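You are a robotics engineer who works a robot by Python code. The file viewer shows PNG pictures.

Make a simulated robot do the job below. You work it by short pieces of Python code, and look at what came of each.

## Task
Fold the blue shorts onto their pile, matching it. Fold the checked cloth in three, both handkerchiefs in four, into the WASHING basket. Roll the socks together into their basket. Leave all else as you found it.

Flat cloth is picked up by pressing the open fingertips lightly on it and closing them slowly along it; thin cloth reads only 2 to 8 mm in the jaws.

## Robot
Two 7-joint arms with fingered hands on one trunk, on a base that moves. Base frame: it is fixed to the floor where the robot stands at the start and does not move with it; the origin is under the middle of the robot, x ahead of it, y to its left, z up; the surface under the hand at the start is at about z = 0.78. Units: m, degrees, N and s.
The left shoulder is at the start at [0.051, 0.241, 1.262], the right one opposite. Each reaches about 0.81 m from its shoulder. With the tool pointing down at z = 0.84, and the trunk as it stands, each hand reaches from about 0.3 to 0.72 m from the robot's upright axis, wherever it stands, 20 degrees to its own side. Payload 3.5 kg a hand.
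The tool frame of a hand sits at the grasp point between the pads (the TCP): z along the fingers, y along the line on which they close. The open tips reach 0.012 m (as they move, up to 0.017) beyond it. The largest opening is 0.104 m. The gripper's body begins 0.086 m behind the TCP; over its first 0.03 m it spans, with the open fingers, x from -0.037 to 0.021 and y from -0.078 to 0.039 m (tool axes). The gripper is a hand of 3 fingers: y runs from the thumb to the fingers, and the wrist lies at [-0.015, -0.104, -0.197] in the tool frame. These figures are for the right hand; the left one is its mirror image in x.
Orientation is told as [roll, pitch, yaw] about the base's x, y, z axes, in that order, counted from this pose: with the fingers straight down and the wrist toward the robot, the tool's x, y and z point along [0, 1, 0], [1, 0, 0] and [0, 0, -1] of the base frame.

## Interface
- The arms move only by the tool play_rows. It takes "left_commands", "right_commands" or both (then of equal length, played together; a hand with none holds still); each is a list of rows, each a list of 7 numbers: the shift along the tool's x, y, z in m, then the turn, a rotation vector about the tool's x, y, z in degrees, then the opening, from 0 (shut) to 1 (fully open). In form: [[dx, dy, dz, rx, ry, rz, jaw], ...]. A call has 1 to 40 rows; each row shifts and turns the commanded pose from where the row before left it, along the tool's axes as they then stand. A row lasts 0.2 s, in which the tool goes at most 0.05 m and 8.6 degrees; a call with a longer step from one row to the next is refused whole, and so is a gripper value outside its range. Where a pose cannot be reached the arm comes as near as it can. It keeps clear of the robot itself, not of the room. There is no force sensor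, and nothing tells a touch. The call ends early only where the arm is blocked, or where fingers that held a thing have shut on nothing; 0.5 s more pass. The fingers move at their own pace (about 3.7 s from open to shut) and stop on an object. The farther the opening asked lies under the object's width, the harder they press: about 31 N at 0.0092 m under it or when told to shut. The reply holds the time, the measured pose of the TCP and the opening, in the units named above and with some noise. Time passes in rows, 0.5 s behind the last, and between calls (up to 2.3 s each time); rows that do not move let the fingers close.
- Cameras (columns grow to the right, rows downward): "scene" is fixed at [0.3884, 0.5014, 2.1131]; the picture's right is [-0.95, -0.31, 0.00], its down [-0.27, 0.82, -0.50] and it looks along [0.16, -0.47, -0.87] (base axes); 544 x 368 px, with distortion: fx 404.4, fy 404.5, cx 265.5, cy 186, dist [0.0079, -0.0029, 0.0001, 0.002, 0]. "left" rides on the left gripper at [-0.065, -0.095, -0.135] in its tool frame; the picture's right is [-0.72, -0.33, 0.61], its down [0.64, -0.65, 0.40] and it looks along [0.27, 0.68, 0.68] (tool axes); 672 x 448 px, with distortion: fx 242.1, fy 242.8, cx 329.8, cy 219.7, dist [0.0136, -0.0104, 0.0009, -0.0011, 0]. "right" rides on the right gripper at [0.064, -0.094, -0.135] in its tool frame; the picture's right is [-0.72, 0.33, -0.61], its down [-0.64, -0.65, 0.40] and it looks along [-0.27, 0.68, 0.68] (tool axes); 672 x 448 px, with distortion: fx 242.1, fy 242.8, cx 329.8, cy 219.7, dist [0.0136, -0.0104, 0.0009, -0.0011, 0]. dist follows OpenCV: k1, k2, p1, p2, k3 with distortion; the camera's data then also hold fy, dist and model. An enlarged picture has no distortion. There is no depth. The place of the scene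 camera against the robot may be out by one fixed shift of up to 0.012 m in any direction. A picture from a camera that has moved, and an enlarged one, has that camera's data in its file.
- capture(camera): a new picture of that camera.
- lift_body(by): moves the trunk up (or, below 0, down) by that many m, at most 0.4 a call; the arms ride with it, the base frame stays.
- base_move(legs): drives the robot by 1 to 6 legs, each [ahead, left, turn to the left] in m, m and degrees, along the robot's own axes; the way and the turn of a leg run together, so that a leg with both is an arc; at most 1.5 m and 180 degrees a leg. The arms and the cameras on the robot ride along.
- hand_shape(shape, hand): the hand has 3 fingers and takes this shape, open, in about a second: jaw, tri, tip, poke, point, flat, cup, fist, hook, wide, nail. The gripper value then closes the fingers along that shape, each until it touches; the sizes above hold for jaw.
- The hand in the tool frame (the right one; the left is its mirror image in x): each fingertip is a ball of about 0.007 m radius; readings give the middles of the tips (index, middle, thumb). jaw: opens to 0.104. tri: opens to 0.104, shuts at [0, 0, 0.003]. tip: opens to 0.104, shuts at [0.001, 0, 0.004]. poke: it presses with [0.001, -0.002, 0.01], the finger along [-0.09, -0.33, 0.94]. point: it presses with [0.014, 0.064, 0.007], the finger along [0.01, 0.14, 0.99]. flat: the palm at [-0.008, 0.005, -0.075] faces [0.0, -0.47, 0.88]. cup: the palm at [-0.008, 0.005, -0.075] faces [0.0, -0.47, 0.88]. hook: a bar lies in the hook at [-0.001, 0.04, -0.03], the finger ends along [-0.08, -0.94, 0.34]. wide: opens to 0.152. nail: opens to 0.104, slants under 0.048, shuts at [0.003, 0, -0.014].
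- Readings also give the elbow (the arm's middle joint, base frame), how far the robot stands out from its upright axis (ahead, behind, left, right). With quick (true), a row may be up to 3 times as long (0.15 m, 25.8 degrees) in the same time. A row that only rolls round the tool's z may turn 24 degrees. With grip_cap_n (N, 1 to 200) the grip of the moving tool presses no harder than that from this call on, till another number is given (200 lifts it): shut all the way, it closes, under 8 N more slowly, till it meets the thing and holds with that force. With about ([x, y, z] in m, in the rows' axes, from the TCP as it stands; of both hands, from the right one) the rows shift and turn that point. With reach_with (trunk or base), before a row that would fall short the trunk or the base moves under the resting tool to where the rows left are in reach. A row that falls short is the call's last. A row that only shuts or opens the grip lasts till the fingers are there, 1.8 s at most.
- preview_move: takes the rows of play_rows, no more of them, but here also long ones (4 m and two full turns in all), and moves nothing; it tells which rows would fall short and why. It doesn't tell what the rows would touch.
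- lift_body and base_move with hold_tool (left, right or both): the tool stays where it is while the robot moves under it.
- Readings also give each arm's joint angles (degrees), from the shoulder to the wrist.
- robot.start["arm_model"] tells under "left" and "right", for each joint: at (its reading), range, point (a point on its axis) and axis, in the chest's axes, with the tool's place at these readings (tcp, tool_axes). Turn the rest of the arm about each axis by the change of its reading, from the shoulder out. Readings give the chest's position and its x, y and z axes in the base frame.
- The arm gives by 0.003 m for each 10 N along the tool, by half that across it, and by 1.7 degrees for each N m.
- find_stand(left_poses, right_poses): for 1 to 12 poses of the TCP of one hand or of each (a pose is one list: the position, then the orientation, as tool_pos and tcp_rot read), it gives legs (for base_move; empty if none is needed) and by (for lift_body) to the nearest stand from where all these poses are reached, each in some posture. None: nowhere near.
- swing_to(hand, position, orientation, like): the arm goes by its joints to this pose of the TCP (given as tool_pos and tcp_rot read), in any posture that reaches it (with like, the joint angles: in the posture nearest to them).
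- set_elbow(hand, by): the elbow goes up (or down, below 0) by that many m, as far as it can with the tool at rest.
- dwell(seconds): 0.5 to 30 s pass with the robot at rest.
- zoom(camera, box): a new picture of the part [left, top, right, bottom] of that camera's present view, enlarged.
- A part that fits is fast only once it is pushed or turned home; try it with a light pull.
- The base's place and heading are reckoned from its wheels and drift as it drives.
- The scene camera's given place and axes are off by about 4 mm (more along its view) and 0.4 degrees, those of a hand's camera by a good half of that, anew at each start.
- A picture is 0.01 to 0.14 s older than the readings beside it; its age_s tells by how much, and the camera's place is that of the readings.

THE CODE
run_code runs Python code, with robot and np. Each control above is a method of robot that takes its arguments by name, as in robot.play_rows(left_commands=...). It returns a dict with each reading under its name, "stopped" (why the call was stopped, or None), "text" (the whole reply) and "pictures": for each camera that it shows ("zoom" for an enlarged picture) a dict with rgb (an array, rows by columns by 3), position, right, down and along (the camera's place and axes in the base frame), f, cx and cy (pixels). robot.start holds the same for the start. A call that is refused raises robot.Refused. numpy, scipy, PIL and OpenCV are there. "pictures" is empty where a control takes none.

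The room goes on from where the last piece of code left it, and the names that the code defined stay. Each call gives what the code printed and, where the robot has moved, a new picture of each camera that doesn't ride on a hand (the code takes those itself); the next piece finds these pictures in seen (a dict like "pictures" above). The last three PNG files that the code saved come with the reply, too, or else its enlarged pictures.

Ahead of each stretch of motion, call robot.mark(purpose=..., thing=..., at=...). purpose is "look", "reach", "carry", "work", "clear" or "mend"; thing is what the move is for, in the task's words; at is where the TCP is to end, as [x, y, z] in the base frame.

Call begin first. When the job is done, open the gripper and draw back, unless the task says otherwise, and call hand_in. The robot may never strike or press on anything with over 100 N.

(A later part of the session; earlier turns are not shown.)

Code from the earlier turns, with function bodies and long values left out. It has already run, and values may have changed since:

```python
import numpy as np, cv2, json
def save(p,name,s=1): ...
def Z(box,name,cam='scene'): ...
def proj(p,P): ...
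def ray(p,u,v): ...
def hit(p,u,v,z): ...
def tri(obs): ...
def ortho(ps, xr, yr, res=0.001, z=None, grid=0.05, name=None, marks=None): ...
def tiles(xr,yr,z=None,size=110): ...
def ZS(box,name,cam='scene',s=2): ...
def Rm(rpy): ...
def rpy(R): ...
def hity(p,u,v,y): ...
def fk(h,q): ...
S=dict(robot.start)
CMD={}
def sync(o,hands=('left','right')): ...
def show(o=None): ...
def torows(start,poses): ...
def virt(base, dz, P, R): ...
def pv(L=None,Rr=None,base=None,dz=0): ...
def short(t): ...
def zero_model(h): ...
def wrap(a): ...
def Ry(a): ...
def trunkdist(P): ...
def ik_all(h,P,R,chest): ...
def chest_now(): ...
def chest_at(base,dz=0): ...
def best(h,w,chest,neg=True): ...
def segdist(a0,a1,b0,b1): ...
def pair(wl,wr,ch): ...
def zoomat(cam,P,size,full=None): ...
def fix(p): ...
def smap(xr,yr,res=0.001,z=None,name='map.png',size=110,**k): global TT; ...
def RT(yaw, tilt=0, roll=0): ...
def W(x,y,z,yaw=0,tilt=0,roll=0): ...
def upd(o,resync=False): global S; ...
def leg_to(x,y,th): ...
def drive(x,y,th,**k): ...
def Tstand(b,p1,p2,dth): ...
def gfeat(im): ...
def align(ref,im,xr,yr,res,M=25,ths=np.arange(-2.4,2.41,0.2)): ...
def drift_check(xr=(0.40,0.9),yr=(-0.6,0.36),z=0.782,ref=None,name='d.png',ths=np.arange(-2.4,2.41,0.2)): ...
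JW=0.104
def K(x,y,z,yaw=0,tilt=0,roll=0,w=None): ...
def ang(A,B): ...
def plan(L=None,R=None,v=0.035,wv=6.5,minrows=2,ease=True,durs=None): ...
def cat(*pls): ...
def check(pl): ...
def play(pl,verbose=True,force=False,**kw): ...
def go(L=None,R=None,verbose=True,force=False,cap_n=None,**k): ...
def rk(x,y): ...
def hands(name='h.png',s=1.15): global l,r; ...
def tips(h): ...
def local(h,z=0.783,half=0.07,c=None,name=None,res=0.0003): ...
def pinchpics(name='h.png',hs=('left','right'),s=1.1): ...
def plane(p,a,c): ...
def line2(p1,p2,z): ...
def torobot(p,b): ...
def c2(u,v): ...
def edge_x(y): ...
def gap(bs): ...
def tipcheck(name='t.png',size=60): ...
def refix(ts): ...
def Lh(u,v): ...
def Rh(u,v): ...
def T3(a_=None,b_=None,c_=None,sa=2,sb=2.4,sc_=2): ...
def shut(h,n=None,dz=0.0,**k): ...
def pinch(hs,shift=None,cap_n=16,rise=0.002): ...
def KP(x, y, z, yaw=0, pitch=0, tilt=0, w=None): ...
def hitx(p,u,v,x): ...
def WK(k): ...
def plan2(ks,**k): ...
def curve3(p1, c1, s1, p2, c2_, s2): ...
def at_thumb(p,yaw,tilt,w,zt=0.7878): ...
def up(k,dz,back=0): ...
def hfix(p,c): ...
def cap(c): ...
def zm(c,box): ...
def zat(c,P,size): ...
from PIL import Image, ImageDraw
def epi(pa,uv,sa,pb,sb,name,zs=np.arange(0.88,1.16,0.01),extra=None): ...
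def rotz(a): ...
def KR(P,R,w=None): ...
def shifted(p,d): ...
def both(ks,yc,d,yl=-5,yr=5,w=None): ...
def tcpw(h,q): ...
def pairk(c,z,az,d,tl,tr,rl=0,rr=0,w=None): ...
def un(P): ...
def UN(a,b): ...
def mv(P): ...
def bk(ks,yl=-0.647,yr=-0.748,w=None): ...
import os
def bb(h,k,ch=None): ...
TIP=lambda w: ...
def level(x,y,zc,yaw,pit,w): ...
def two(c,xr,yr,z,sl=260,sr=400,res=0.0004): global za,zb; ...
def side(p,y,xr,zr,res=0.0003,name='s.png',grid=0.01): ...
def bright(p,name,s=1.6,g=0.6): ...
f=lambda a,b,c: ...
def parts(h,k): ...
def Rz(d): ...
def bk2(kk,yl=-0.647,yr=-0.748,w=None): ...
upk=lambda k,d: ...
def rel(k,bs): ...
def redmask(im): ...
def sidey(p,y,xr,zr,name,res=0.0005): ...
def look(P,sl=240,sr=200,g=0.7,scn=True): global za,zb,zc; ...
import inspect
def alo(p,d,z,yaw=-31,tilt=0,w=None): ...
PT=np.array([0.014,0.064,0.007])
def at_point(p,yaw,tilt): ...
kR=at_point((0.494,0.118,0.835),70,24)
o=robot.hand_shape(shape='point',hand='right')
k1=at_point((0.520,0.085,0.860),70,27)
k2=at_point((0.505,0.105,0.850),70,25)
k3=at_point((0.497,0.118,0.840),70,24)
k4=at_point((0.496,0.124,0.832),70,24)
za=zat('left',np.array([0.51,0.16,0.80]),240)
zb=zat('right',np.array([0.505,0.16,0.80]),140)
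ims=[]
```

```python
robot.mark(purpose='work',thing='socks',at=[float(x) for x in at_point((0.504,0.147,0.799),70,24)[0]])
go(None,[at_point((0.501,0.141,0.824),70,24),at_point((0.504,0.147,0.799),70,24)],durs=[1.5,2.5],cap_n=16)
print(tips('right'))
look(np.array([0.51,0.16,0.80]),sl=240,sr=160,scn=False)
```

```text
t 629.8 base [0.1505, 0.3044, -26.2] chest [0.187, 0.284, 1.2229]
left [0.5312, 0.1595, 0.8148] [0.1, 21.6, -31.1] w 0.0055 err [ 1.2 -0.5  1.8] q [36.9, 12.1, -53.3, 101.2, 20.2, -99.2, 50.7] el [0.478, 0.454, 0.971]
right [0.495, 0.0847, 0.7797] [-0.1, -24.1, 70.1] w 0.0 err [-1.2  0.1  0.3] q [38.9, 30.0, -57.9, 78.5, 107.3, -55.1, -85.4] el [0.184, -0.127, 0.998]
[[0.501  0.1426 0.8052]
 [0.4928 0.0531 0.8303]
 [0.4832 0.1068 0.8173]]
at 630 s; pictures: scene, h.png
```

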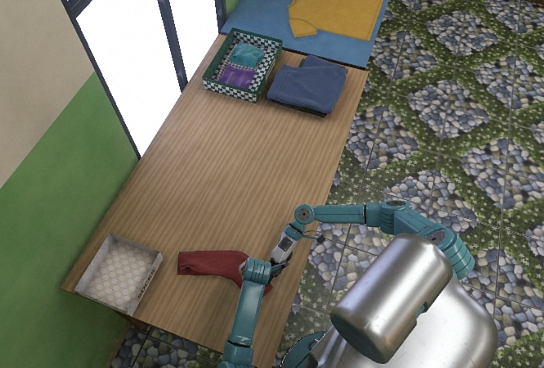

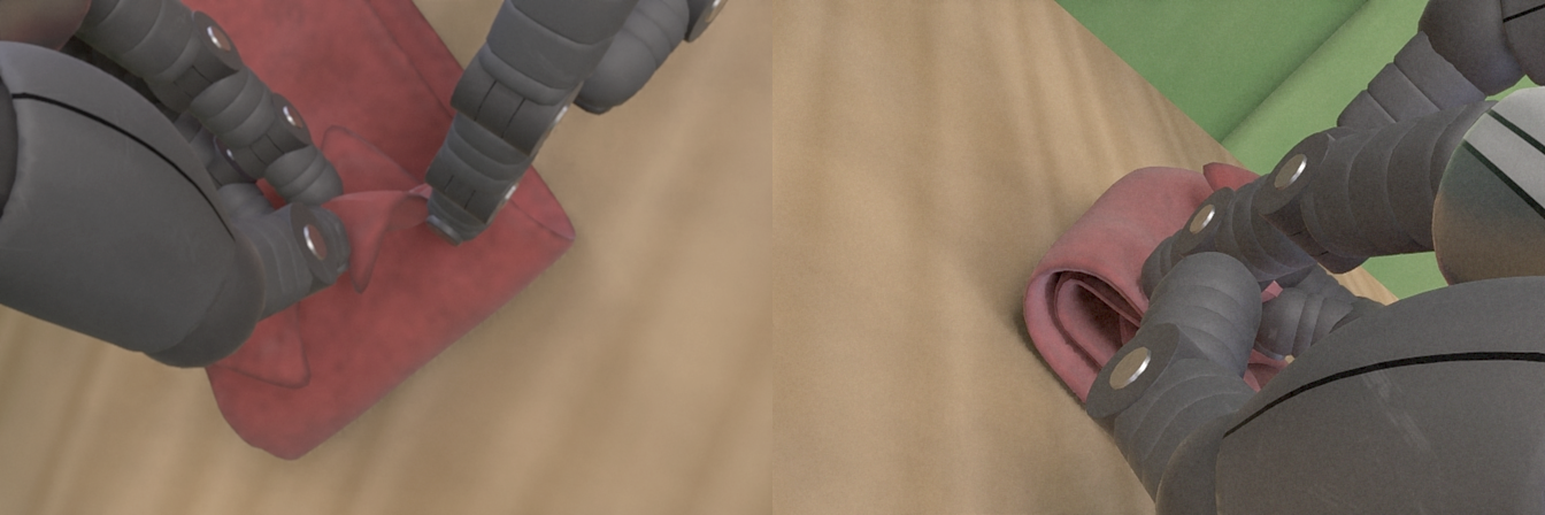

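```python
p0=CMD['left'][0].copy()
kp=at_point((0.505,0.148,0.795),70,24)
robot.mark(purpose='reach',thing='socks',at=[0.515,0.170,0.835])
go([alo(p0,0.007,0.813,tilt=-20,w=0.016),alo(p0,0.020,0.816,tilt=-14,w=0.028),alo(p0,0.016,0.830,tilt=-2,w=0.038),alo(p0,-0.016,0.836,tilt=14,w=0.050)],[kp,kp,kp,kp],durs=[4,3,2.5,3],ease=False,cap_n=16)
look(np.array([0.515,0.165,0.80]),sl=300,sr=200,scn=False)
```

```text
t 632.9 base [0.1505, 0.3044, -26.2] chest [0.1872, 0.2837, 1.2223]
left [0.5175, 0.1675, 0.8376] [0.2, -14.2, -31.1] w 0.0484 err [ 1.2 -0.7  1.6] q [25.2, 22.7, -68.7, 122.5, -21.1, -86.4, 65.5] el [0.443, 0.528, 0.95]
right [0.497, 0.0852, 0.7759] [-0.1, -24.1, 70.1] w 0.0 err [-0.2 -0.4  0.5] q [39.0, 29.3, -57.9, 77.4, 107.3, -55.2, -85.9] el [0.187, -0.125, 0.996]
at 633 s; pictures: scene, h.png
```

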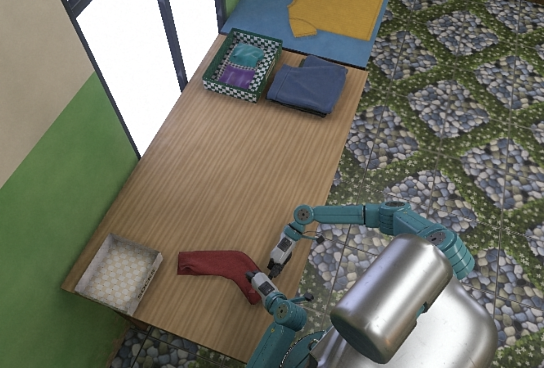

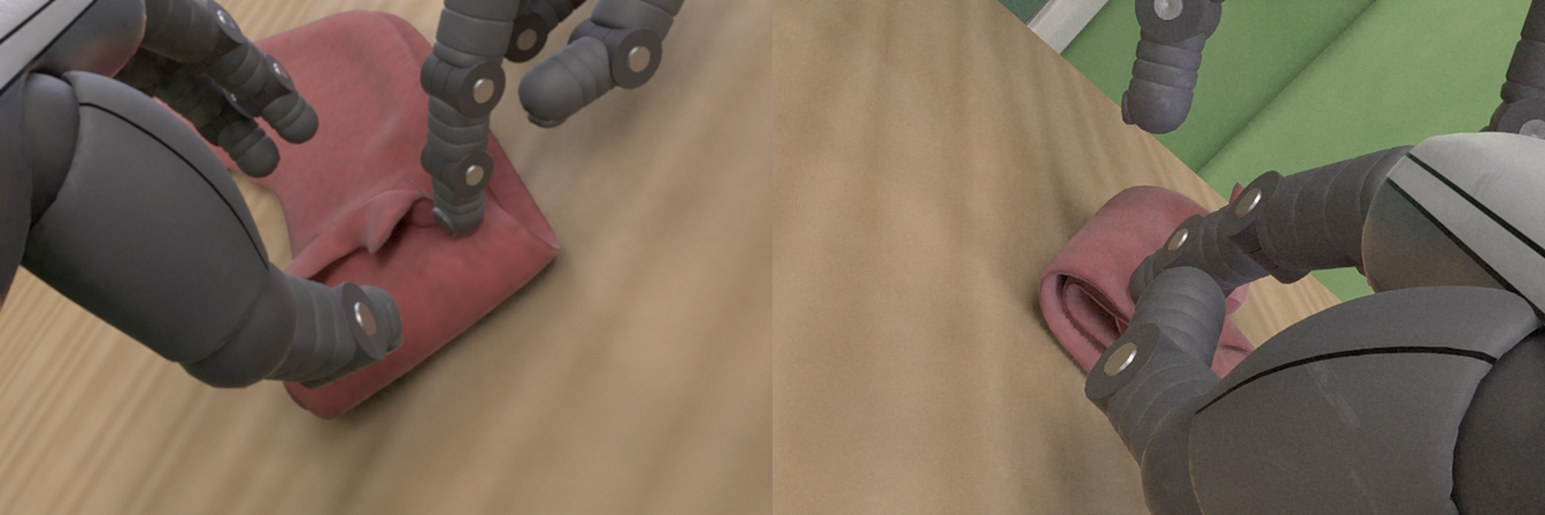

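```python
za=zat('left',np.array([0.515,0.165,0.80]),220); zb=zat('right',np.array([0.505,0.16,0.80]),160); zc=zat('scene',np.array([0.53,0.16,0.79]),70)
bright(za,'za.png',1.5,0.7); bright(zc,'zc.png',1.5,0.7)
ims=[]
for p in (za,zb):
    ortho([p],(0.46,0.58),(0.10,0.22),0.0002,0.798,name='a.png',grid=0.02); ims.append(np.array(Image.open('a.png'))); os.remove('a.png')
Image.fromarray(np.hstack(ims)).save('ab.png')
```

```text
at 633 s; pictures: za.png, zc.png, ab.png
```

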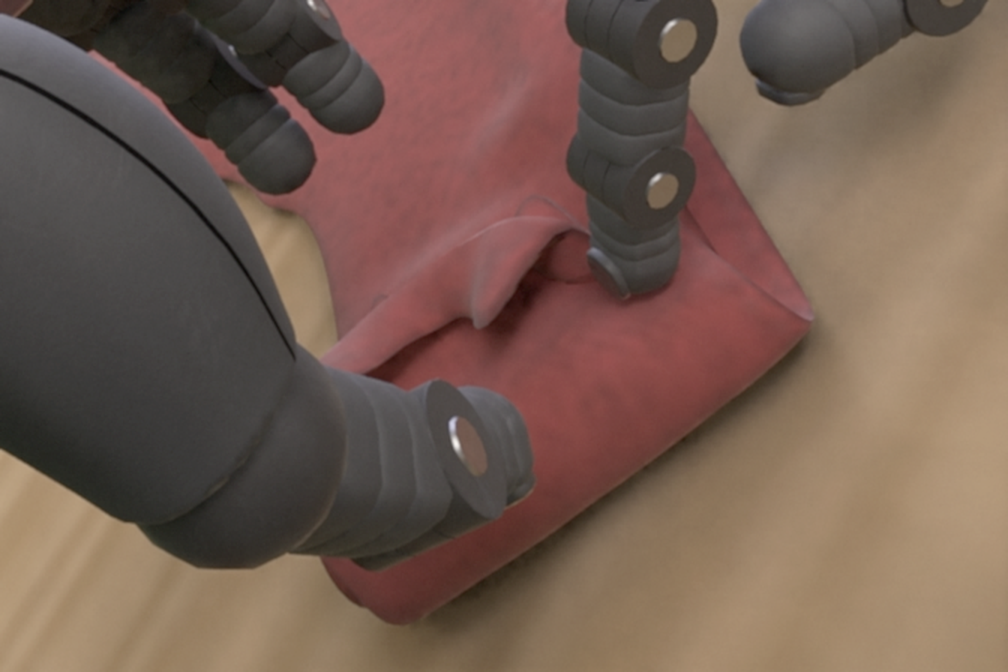

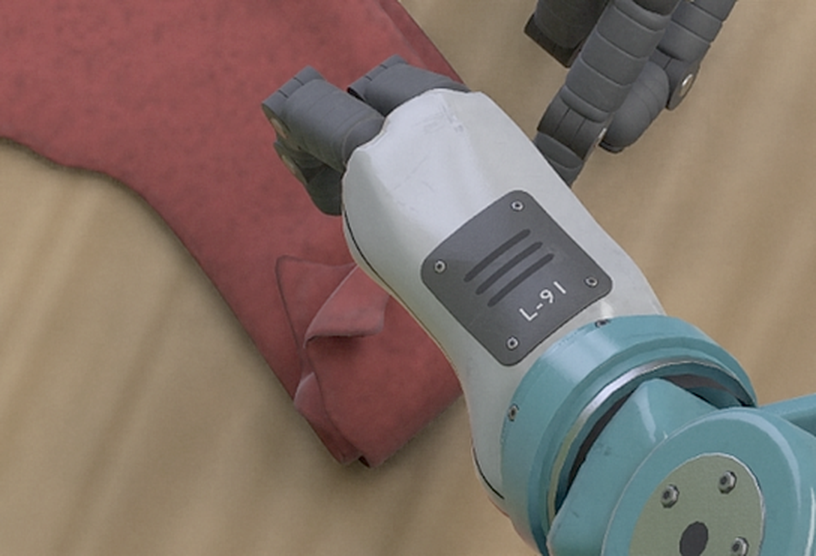

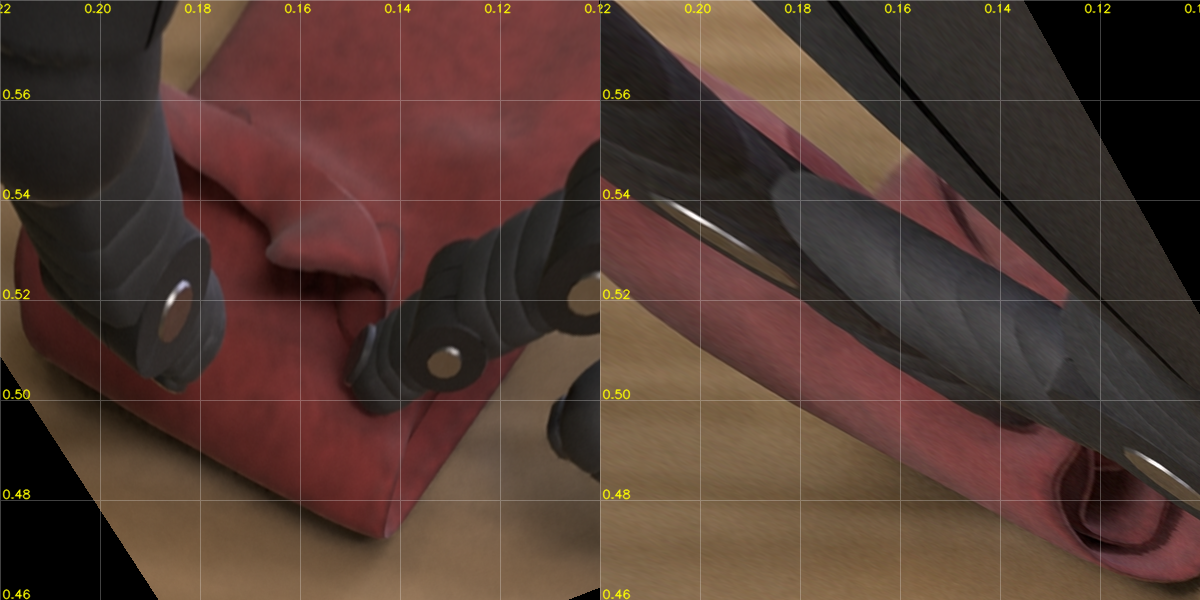

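```python
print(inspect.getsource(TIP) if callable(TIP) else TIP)
def SZ(o,yaw,s,lat=0.0):
    a=np.radians(yaw); return np.array(o[:2])+s*np.array([np.cos(a),np.sin(a)])+lat*np.array([-np.sin(a),np.cos(a)])
def span(o,yaw,th,fi,lat=0.0):
    # thumb and finger tip centres given as (s,z) along the line through o
    d=np.array(fi)-np.array(th); L=np.linalg.norm(d); t=np.degrees(np.arctan2(d[1],d[0]))+np.degrees(0.001/L)
    return at_thumb(SZ(o,yaw,th[0],lat),yaw,t,L-0.0145,th[1])
O1=(0.490,0.178)
k=span(O1,-31,(-0.012,0.7868),(0.046,0.803)); print(k[0],k[2]*JW)
robot.mark(purpose='reach',thing='socks',at=[float(x) for x in k[0]])
go([upk(span(O1,-31,(-0.016,0.7868),(0.048,0.803)),0.020),k],durs=[2,2.5],cap_n=16)
print(tips('left'))
look(np.array([0.51,0.168,0.80]),sl=260,sr=200,scn=False)
```

```text
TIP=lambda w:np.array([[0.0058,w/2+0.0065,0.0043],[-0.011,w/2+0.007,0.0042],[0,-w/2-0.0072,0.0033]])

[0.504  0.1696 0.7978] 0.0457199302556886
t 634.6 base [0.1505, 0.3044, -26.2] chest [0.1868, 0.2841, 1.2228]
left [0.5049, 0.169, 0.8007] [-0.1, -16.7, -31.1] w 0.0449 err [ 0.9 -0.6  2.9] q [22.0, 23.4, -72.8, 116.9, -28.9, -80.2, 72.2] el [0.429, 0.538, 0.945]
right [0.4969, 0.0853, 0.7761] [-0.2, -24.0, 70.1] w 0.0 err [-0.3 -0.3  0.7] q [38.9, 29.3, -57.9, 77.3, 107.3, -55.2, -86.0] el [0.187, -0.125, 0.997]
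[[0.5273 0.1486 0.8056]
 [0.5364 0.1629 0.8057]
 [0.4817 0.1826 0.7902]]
at 635 s; pictures: scene, h.png
```

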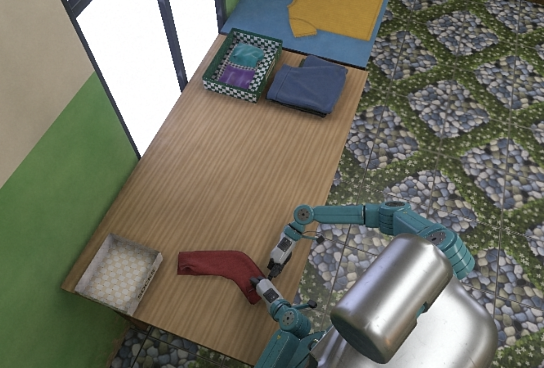

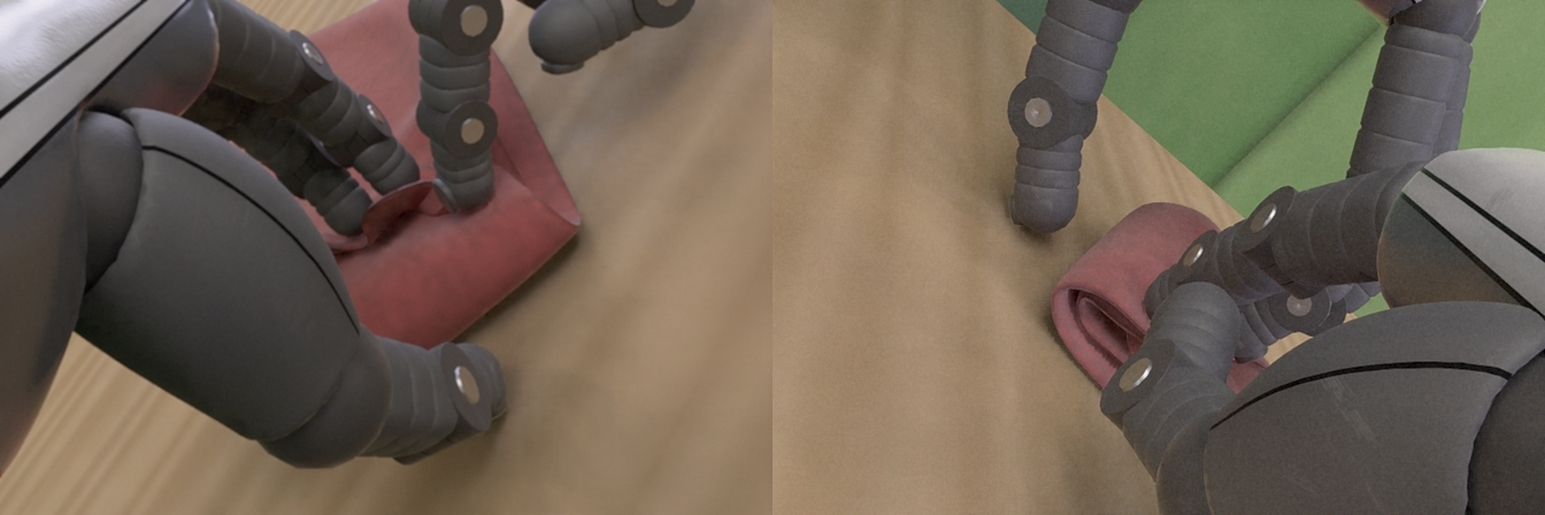

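```python
a=span(O1,-31,(0.004,0.7868),(0.046,0.802))
b=span(O1,-31,(0.017,0.792),(0.046,0.802))
c=span(O1,-31,(0.027,0.799),(0.048,0.805)); c0=(c[0]+[0,0,0.001],c[1],0.0)
r0=tuple(CMD['right'])
rr=[at_point((0.504,0.146,0.800),70,24),at_point((0.500,0.125,0.828),70,24),at_point((0.515,0.095,0.845),70,25),at_point((0.535,0.070,0.855),70,26),at_point((0.545,0.060,0.858),70,26)]
robot.mark(purpose='work',thing='socks',at=[float(x) for x in c0[0]])
go([a,b,c,c0,c0],rr,durs=[4,3.5,2.5,2,1],ease=False,cap_n=16)
print(S['left_fingertips'])
look(np.array([0.52,0.16,0.805]),sl=260,sr=200,scn=False)
```

```text
t 637.7 base [0.1505, 0.3044, -26.2] chest [0.1872, 0.2839, 1.2224]
left [0.5223, 0.1582, 0.8075] [0.0, -18.7, -31.1] w 0.0096 err [ 0.8 -0.9  1.6] q [23.5, 22.6, -71.5, 115.3, -29.0, -78.7, 71.6] el [0.435, 0.531, 0.946]
right [0.5369, -0.0018, 0.8363] [0.3, -26.1, 70.0] w 0.0 err [-0.5 -0.1  0.1] q [49.5, 29.8, -52.8, 64.1, 115.4, -69.9, -90.5] el [0.22, -0.145, 1.032]
[[-0.0058, 0.0115, 0.0047], [0.0107, 0.0116, 0.0032], [-0.0008, -0.0069, 0.0012]]
at 638 s; pictures: scene, h.png
```

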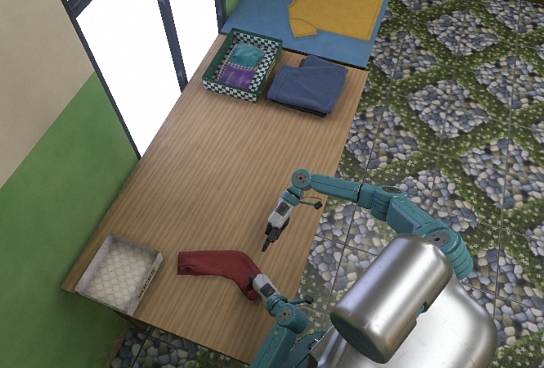

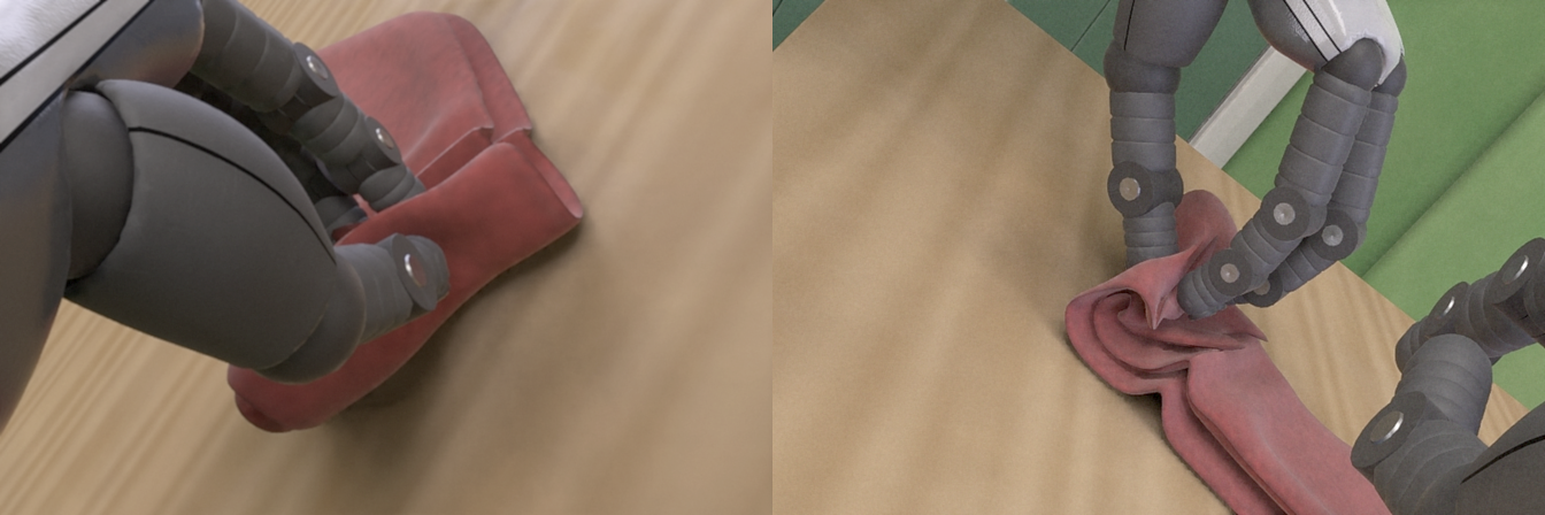

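```python
zb=zat('right',np.array([0.52,0.15,0.80]),110); bright(zb,'zb.png',1.6,0.7)
za=zat('left',np.array([0.52,0.16,0.80]),220); bright(za,'za.png',1.4,0.7)
smap((0.44,0.86),(0.02,0.28),res=0.0005,z=0.785,name='map.png',grid=0.02)
```

```text
at 638 s; pictures: zb.png, za.png, map.png
```

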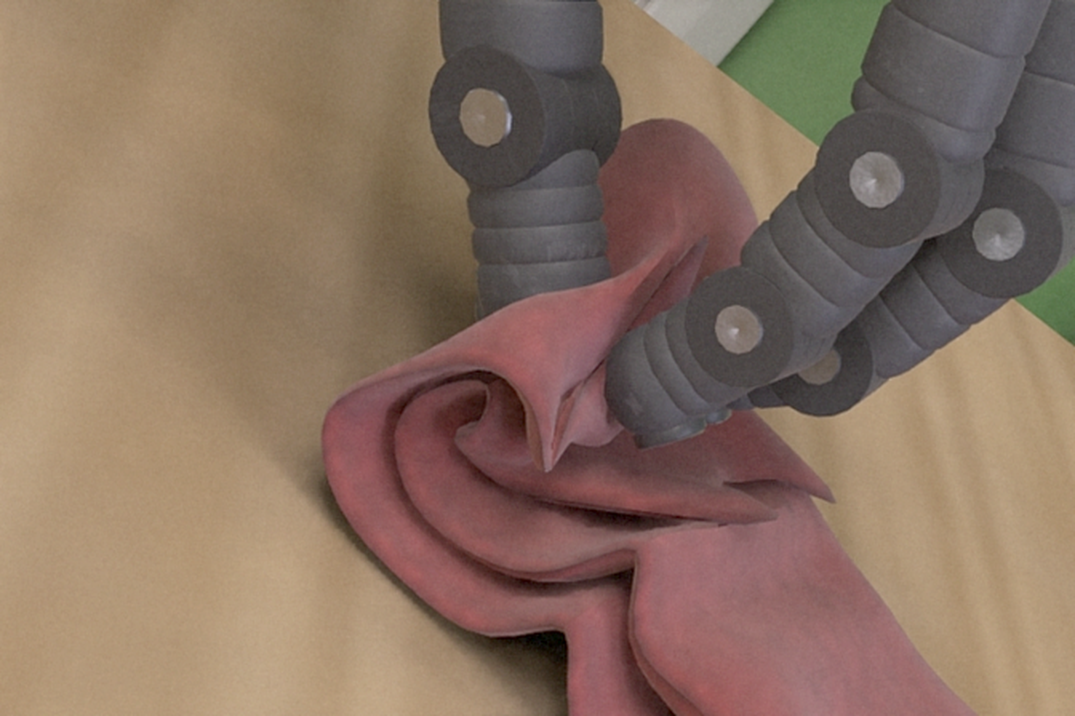

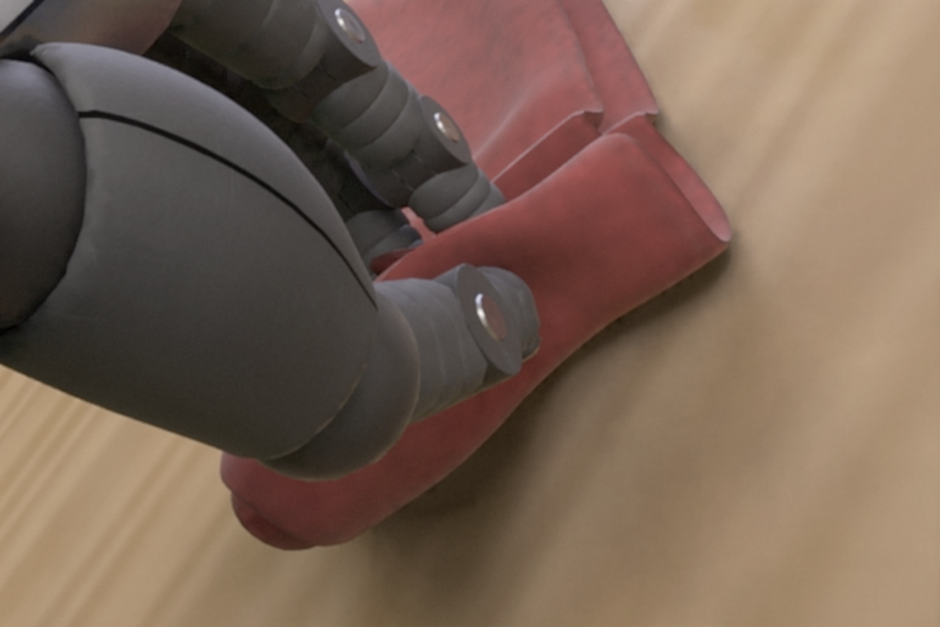

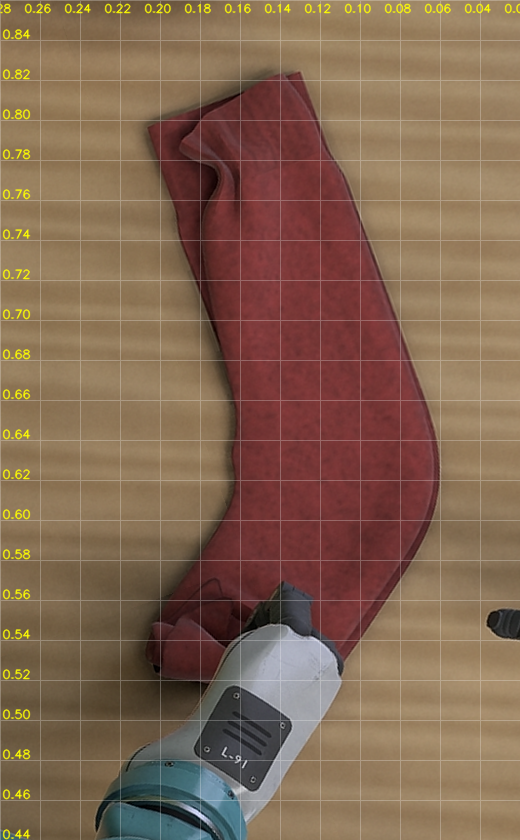

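```python
def KS(o,yaw0,s,z,yaw,tilt,lat=0.0,w=None):
    p=SZ(o,yaw0,s,lat); return K(p[0],p[1],z,yaw,tilt,0,w)
robot.mark(purpose='work',thing='socks',at=[0.567,0.132,0.838])
go([KS(O1,-31,0.038,0.826,-31,12),KS(O1,-31,0.058,0.843,-31,-4),KS(O1,-31,0.085,0.838,-30,-18)],durs=[2,2.5,2.5],cap_n=16)
print(S['left_fingertips'])
look(np.array([0.555,0.14,0.81]),sl=280,sr=200,scn=False)
```

```text
t 640.0 base [0.1505, 0.3044, -26.2] chest [0.187, 0.2839, 1.2224]
left [0.5632, 0.1333, 0.8402] [-0.1, 18.0, -30.1] w 0.0084 err [ 0.3 -0.9  2.2] q [44.3, 11.1, -55.2, 97.1, 22.6, -97.5, 52.8] el [0.503, 0.435, 0.993]
right [0.5366, -0.0018, 0.8362] [0.2, -25.9, 69.9] w 0.0 err [-0.8 -0.1 -0. ] q [49.5, 29.9, -52.8, 64.3, 115.3, -69.7, -90.3] el [0.219, -0.145, 1.032]
[[-0.0057, 0.0117, 0.0027], [0.0112, 0.0097, 0.003], [-0.0011, -0.0066, 0.0023]]
at 640 s; pictures: scene, h.png
```

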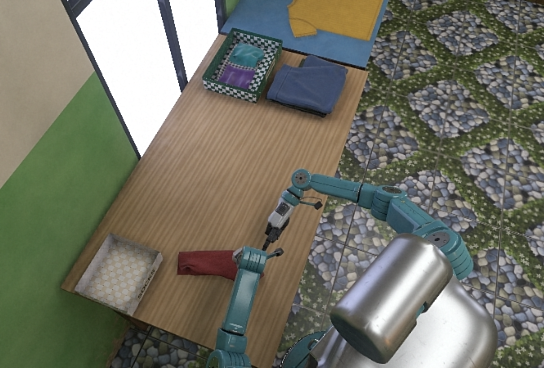

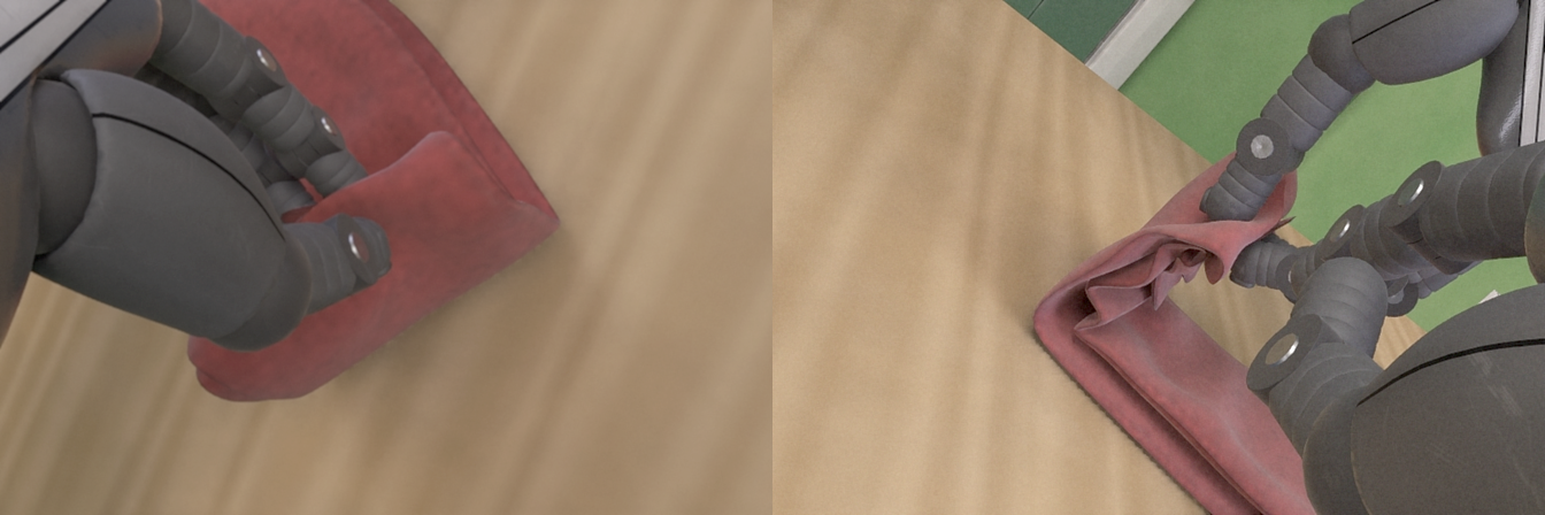

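```python
robot.mark(purpose='work',thing='socks',at=[0.578,0.125,0.811])
go([KS(O1,-31,0.098,0.825,-29,-25),KS(O1,-31,0.103,0.809,-28,-30)],durs=[1.5,2],cap_n=16)
print(S['left_fingertips'])
look(np.array([0.565,0.13,0.80]),sl=280,sr=180,scn=False)
```

```text
t 641.5 base [0.1505, 0.3044, -26.2] chest [0.1871, 0.2838, 1.2224]
left [0.5791, 0.1243, 0.8108] [0.1, 29.8, -28.0] w 0.0075 err [ 0.8 -0.7  1.8] q [48.6, 4.9, -52.1, 76.5, 29.8, -95.4, 46.5] el [0.506, 0.399, 1.0071]
right [0.5366, -0.002, 0.8362] [0.2, -25.9, 69.9] w 0.0 err [-0.8 -0.3 -0. ] q [49.5, 29.9, -52.8, 64.3, 115.3, -69.7, -90.3] el [0.219, -0.146, 1.032]
[[-0.0059, 0.0106, 0.0046], [0.0112, 0.0097, 0.003], [-0.0026, -0.008, 0.0023]]
at 642 s; pictures: scene, h.png
```

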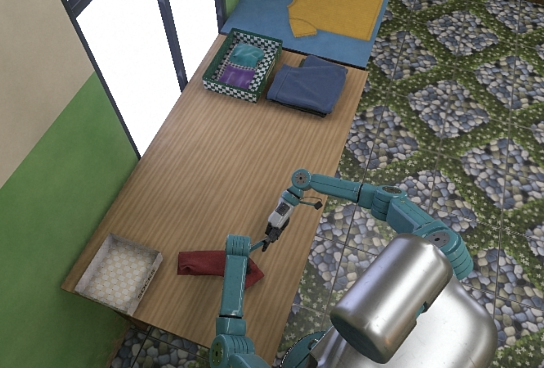

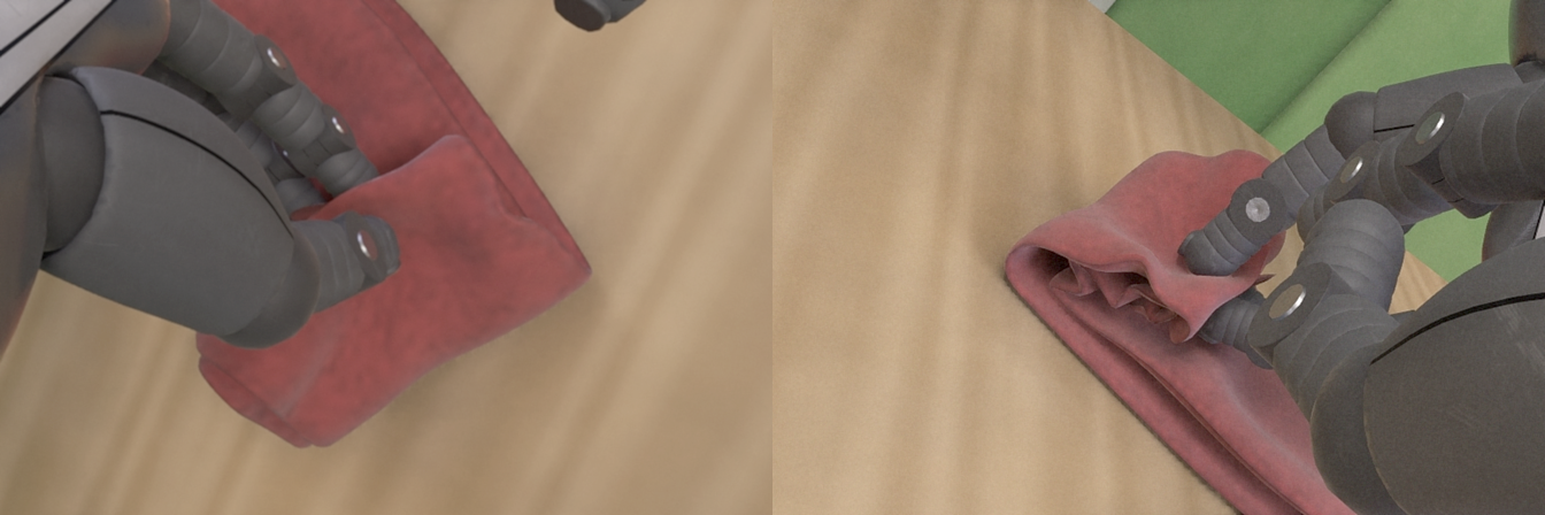

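```python
T=tips('left'); print(T, [(T[i,:2]-np.array(O1))@np.array([np.cos(np.radians(-31)),np.sin(np.radians(-31))]) for i in range(3)])
O2=tuple(CMD['left'][0][:2])
a=span(O2,-28,(-0.006,0.809),(0.022,0.802))
b=span(O2,-28,(-0.002,0.806),(0.040,0.804))
c=span(O2,-28,(-0.002,0.826),(0.048,0.828))
d=span(O2,-22,(-0.030,0.836),(0.034,0.848))
robot.mark(purpose='clear',thing='socks',at=[float(x) for x in d[0]])
go([a,b,c,d],durs=[3.5,3.5,2.5,3],ease=False,cap_n=16)
look(np.array([0.565,0.13,0.80]),sl=300,sr=180,scn=True)
```

```text
[[0.5824 0.1159 0.8015]
 [0.5905 0.1309 0.8034]
 [0.5707 0.1258 0.8128]] [np.float64(0.1112371661484032), np.float64(0.11037132952865046), np.float64(0.09609068063698858)]
t 644.7 base [0.1505, 0.3044, -26.2] chest [0.1871, 0.2838, 1.2225]
left [0.5804, 0.1232, 0.8464] [-0.1, -11.7, -22.0] w 0.0496 err [ 0.6 -1.1  1.4] q [36.0, 14.3, -65.0, 107.8, -12.8, -89.7, 68.8] el [0.474, 0.465, 0.966]
right [0.5367, -0.0018, 0.8361] [0.3, -25.9, 69.9] w 0.0 err [-0.7 -0.1 -0.1] q [49.5, 29.9, -52.8, 64.3, 115.3, -69.7, -90.4] el [0.219, -0.145, 1.032]
at 645 s; pictures: scene, h.png, zc.png
```

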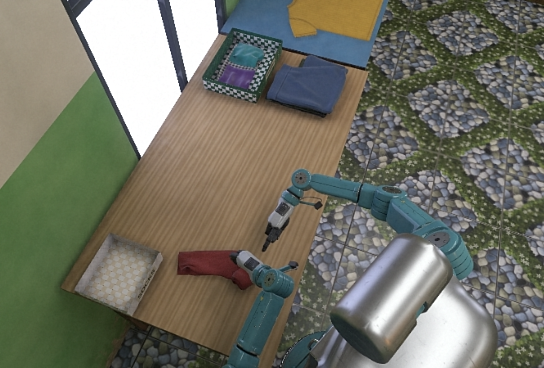

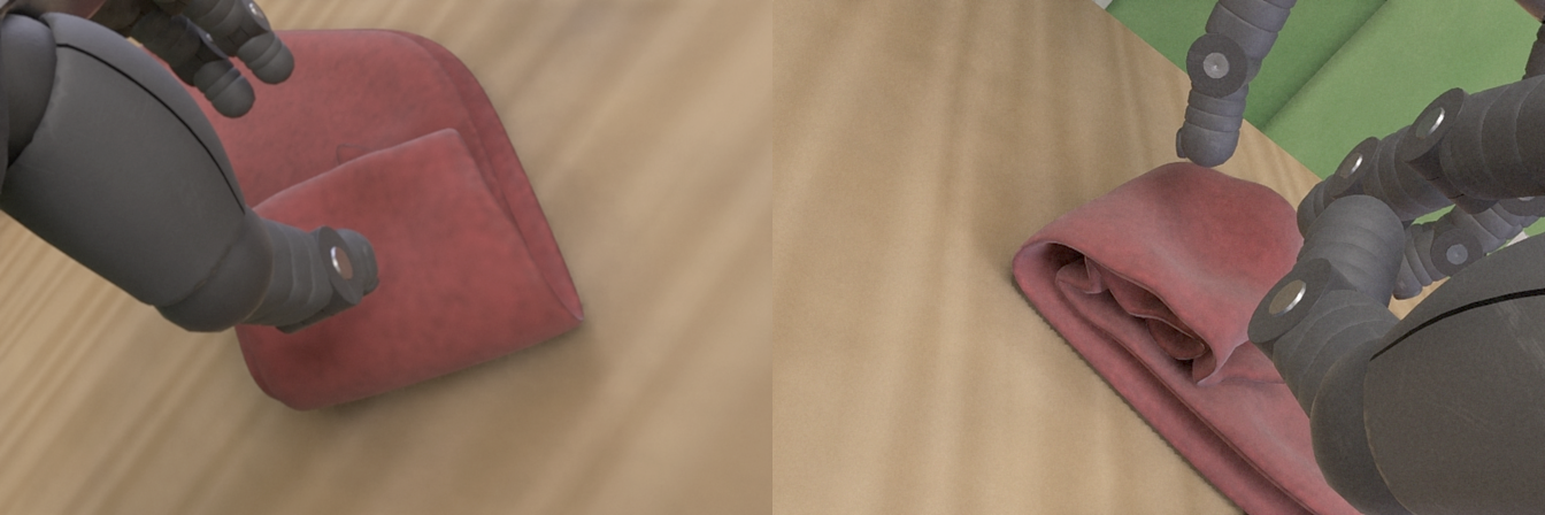

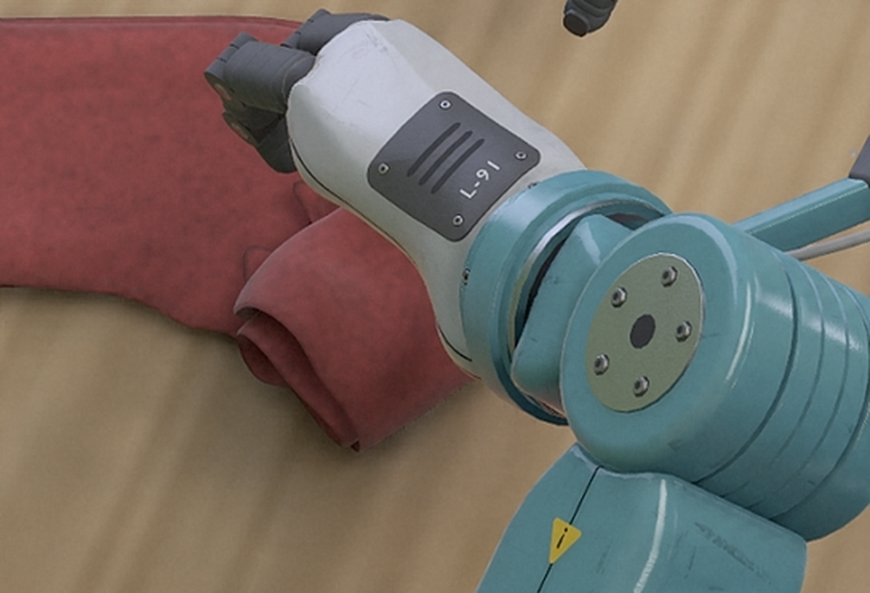

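```python
za=zat('left',np.array([0.57,0.13,0.80]),330); zb=zat('right',np.array([0.555,0.12,0.795]),120); zc=zat('scene',np.array([0.58,0.14,0.79]),60)
bright(zb,'zb.png',1.5,0.7); bright(zc,'zc.png',1.5,0.7)
ims=[]
for p in (za,fix(zc)):
    ortho([p],(0.50,0.70),(0.04,0.22),0.0003,0.795,name='a.png',grid=0.02); ims.append(np.array(Image.open('a.png'))); os.remove('a.png')
Image.fromarray(np.hstack(ims)).save('ab.png')
```

```text
at 645 s; pictures: zb.png, zc.png, ab.png
```

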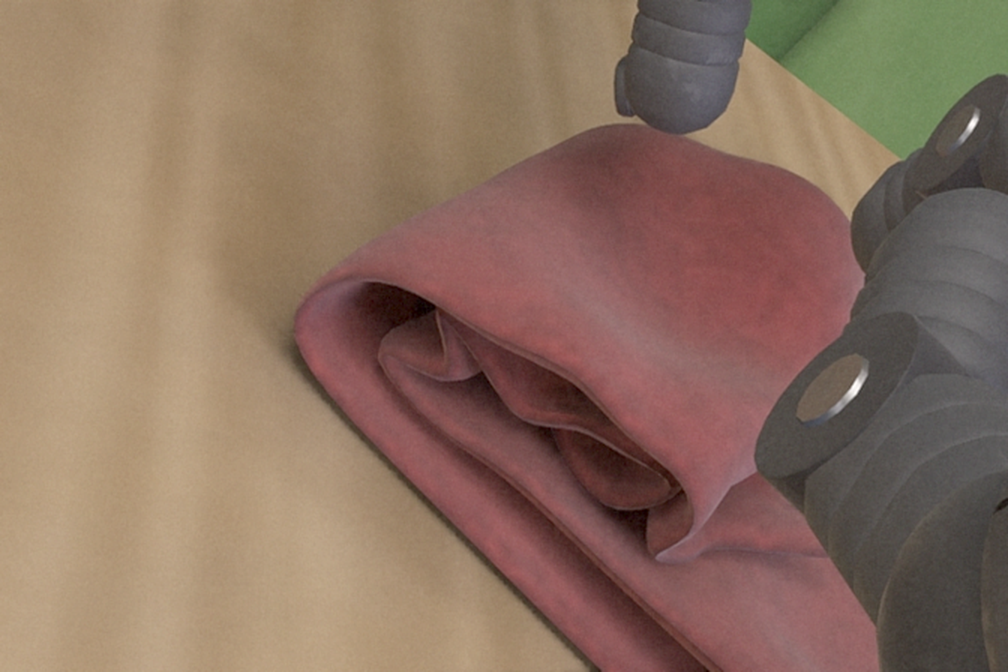

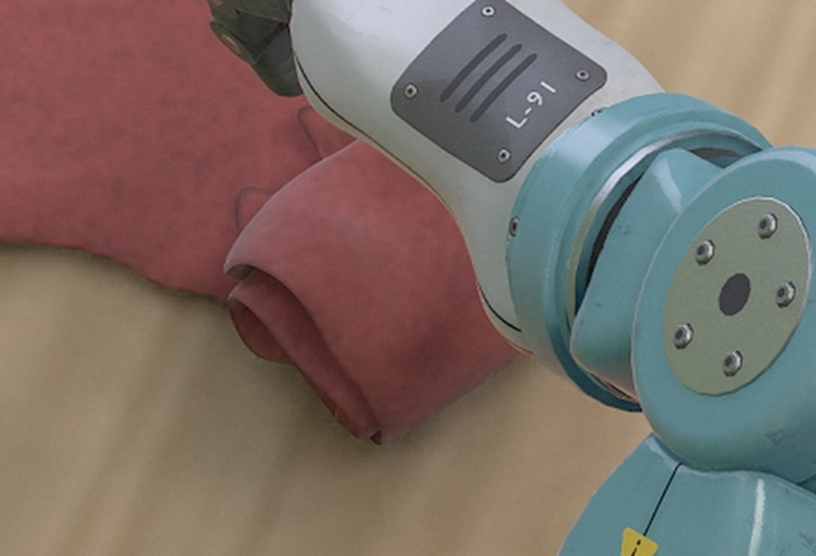

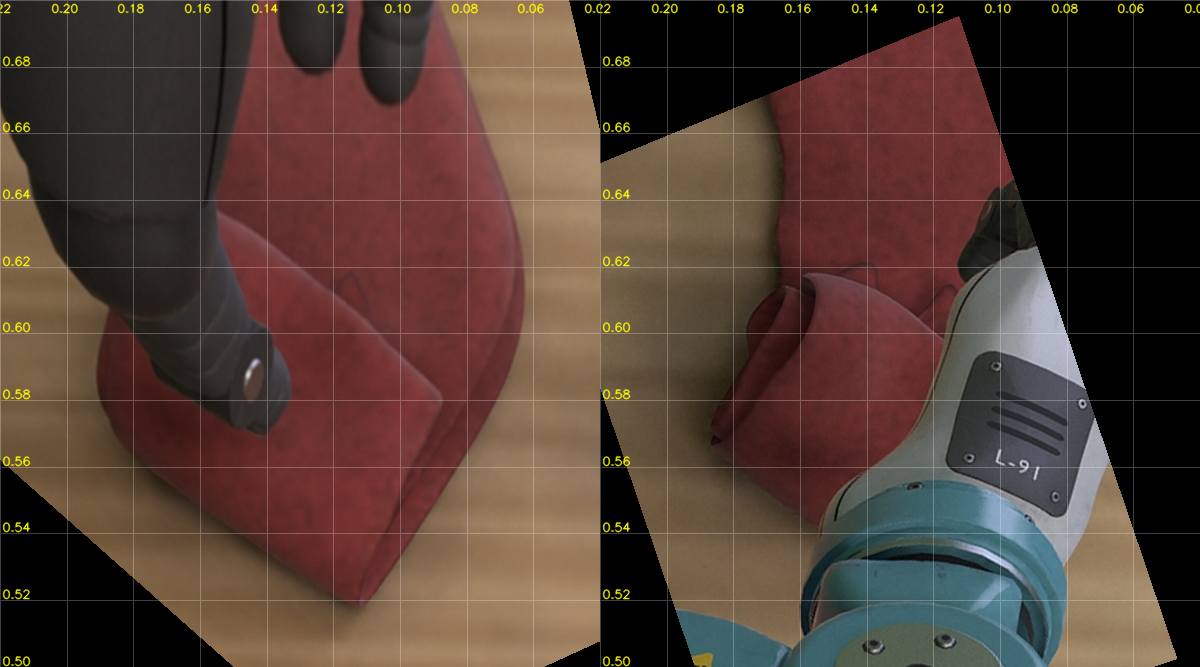

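```python
O3=(0.544,0.149)
k=span(O3,-32,(-0.011,0.7868),(0.048,0.812)); print(k[0],k[2]*JW)
robot.mark(purpose='reach',thing='socks',at=[float(x) for x in k[0]])
go([upk(span(O3,-32,(-0.015,0.7868),(0.050,0.812)),0.026),k],durs=[2.5,2.5],cap_n=16)
print(tips('left'))
look(np.array([0.565,0.135,0.80]),sl=280,sr=180,scn=False)
```

```text
[0.5588 0.1397 0.8022] 0.049656371468467575
t 646.6 base [0.1505, 0.3044, -26.2] chest [0.1871, 0.2839, 1.2222]
left [0.56, 0.1389, 0.805] [0.1, -24.4, -32.2] w 0.0487 err [ 1.2 -0.8  2.8] q [29.5, 23.2, -74.6, 108.4, -31.1, -72.7, 77.8] el [0.459, 0.522, 0.957]
right [0.5366, -0.002, 0.8362] [0.2, -25.9, 69.9] w 0.0 err [-0.8 -0.3 -0. ] q [49.5, 29.9, -52.8, 64.4, 115.3, -69.7, -90.3] el [0.219, -0.146, 1.032]
[[0.5826 0.1176 0.8152]
 [0.5921 0.1321 0.8136]
 [0.5372 0.1539 0.7891]]
at 647 s; pictures: scene, h.png
```

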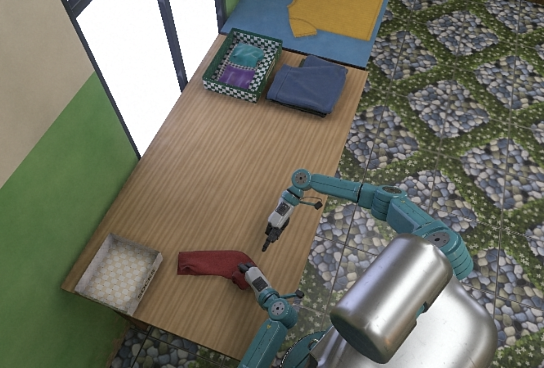

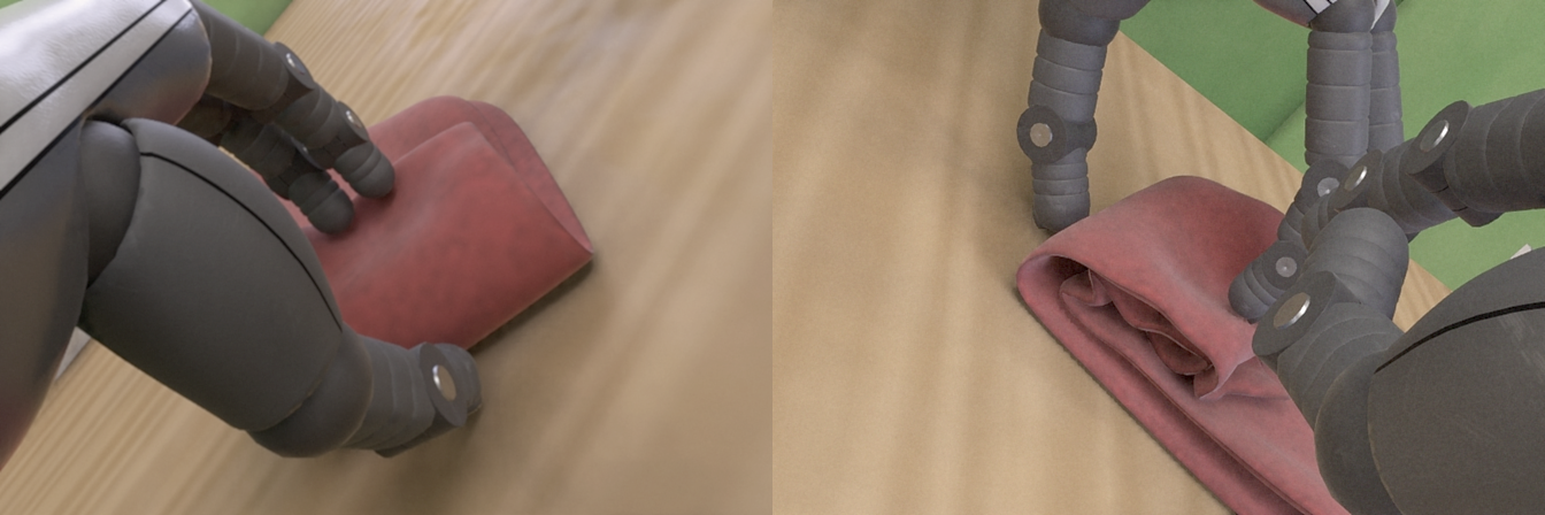

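```python
a=span(O3,-32,(0.005,0.7868),(0.048,0.806))
b=span(O3,-32,(0.016,0.795),(0.047,0.805))
c=span(O3,-32,(0.026,0.804),(0.046,0.812)); c0=(c[0]+[0,0,0.002],c[1],0.0)
rr=[at_point((0.565,0.050,0.860),70,26),at_point((0.595,0.040,0.862),70,26),at_point((0.615,0.034,0.863),70,26),at_point((0.625,0.030,0.864),70,26),at_point((0.627,0.030,0.864),70,26)]
robot.mark(purpose='work',thing='socks',at=[float(x) for x in c0[0]])
go([a,b,c,c0,c0],rr,durs=[4.5,3.5,3,2,1],ease=False,cap_n=16)
print(S['left_fingertips'])
look(np.array([0.575,0.13,0.805]),sl=280,sr=180,scn=False)
```

```text
Traceback (most recent call last):
  File "code315", line 6, in <module>
    go([a,b,c,c0,c0],rr,durs=[4.5,3.5,3,2,1],ease=False,cap_n=16)
    ~~^^^^^^^^^^^^^^^^^^^^^^^^^^^^^^^^^^^^^^^^^^^^^^^^^^^^^^^^^^^
  File "code16", line 53, in go
    return play(plan(L,R,**k),verbose,force,**({} if cap_n is None else {'grip_cap_n':cap_n}))
  File "code16", line 43, in play
    if 'every row is in reach' not in t and not force: raise RuntimeError('preview: '+t)
                                                       ^^^^^^^^^^^^^^^^^^^^^^^^^^^^^^^^^
RuntimeError: preview: right hand would fall short: row 12, 13 (row 12: the arm is stretched; short by 0.008 m and 0.0 degrees; the last pose is in reach with the trunk moved by -0.1 m; with reach_with the robot looks for a place from which the rows are in reach)
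at 647 s; pictures: scene
```

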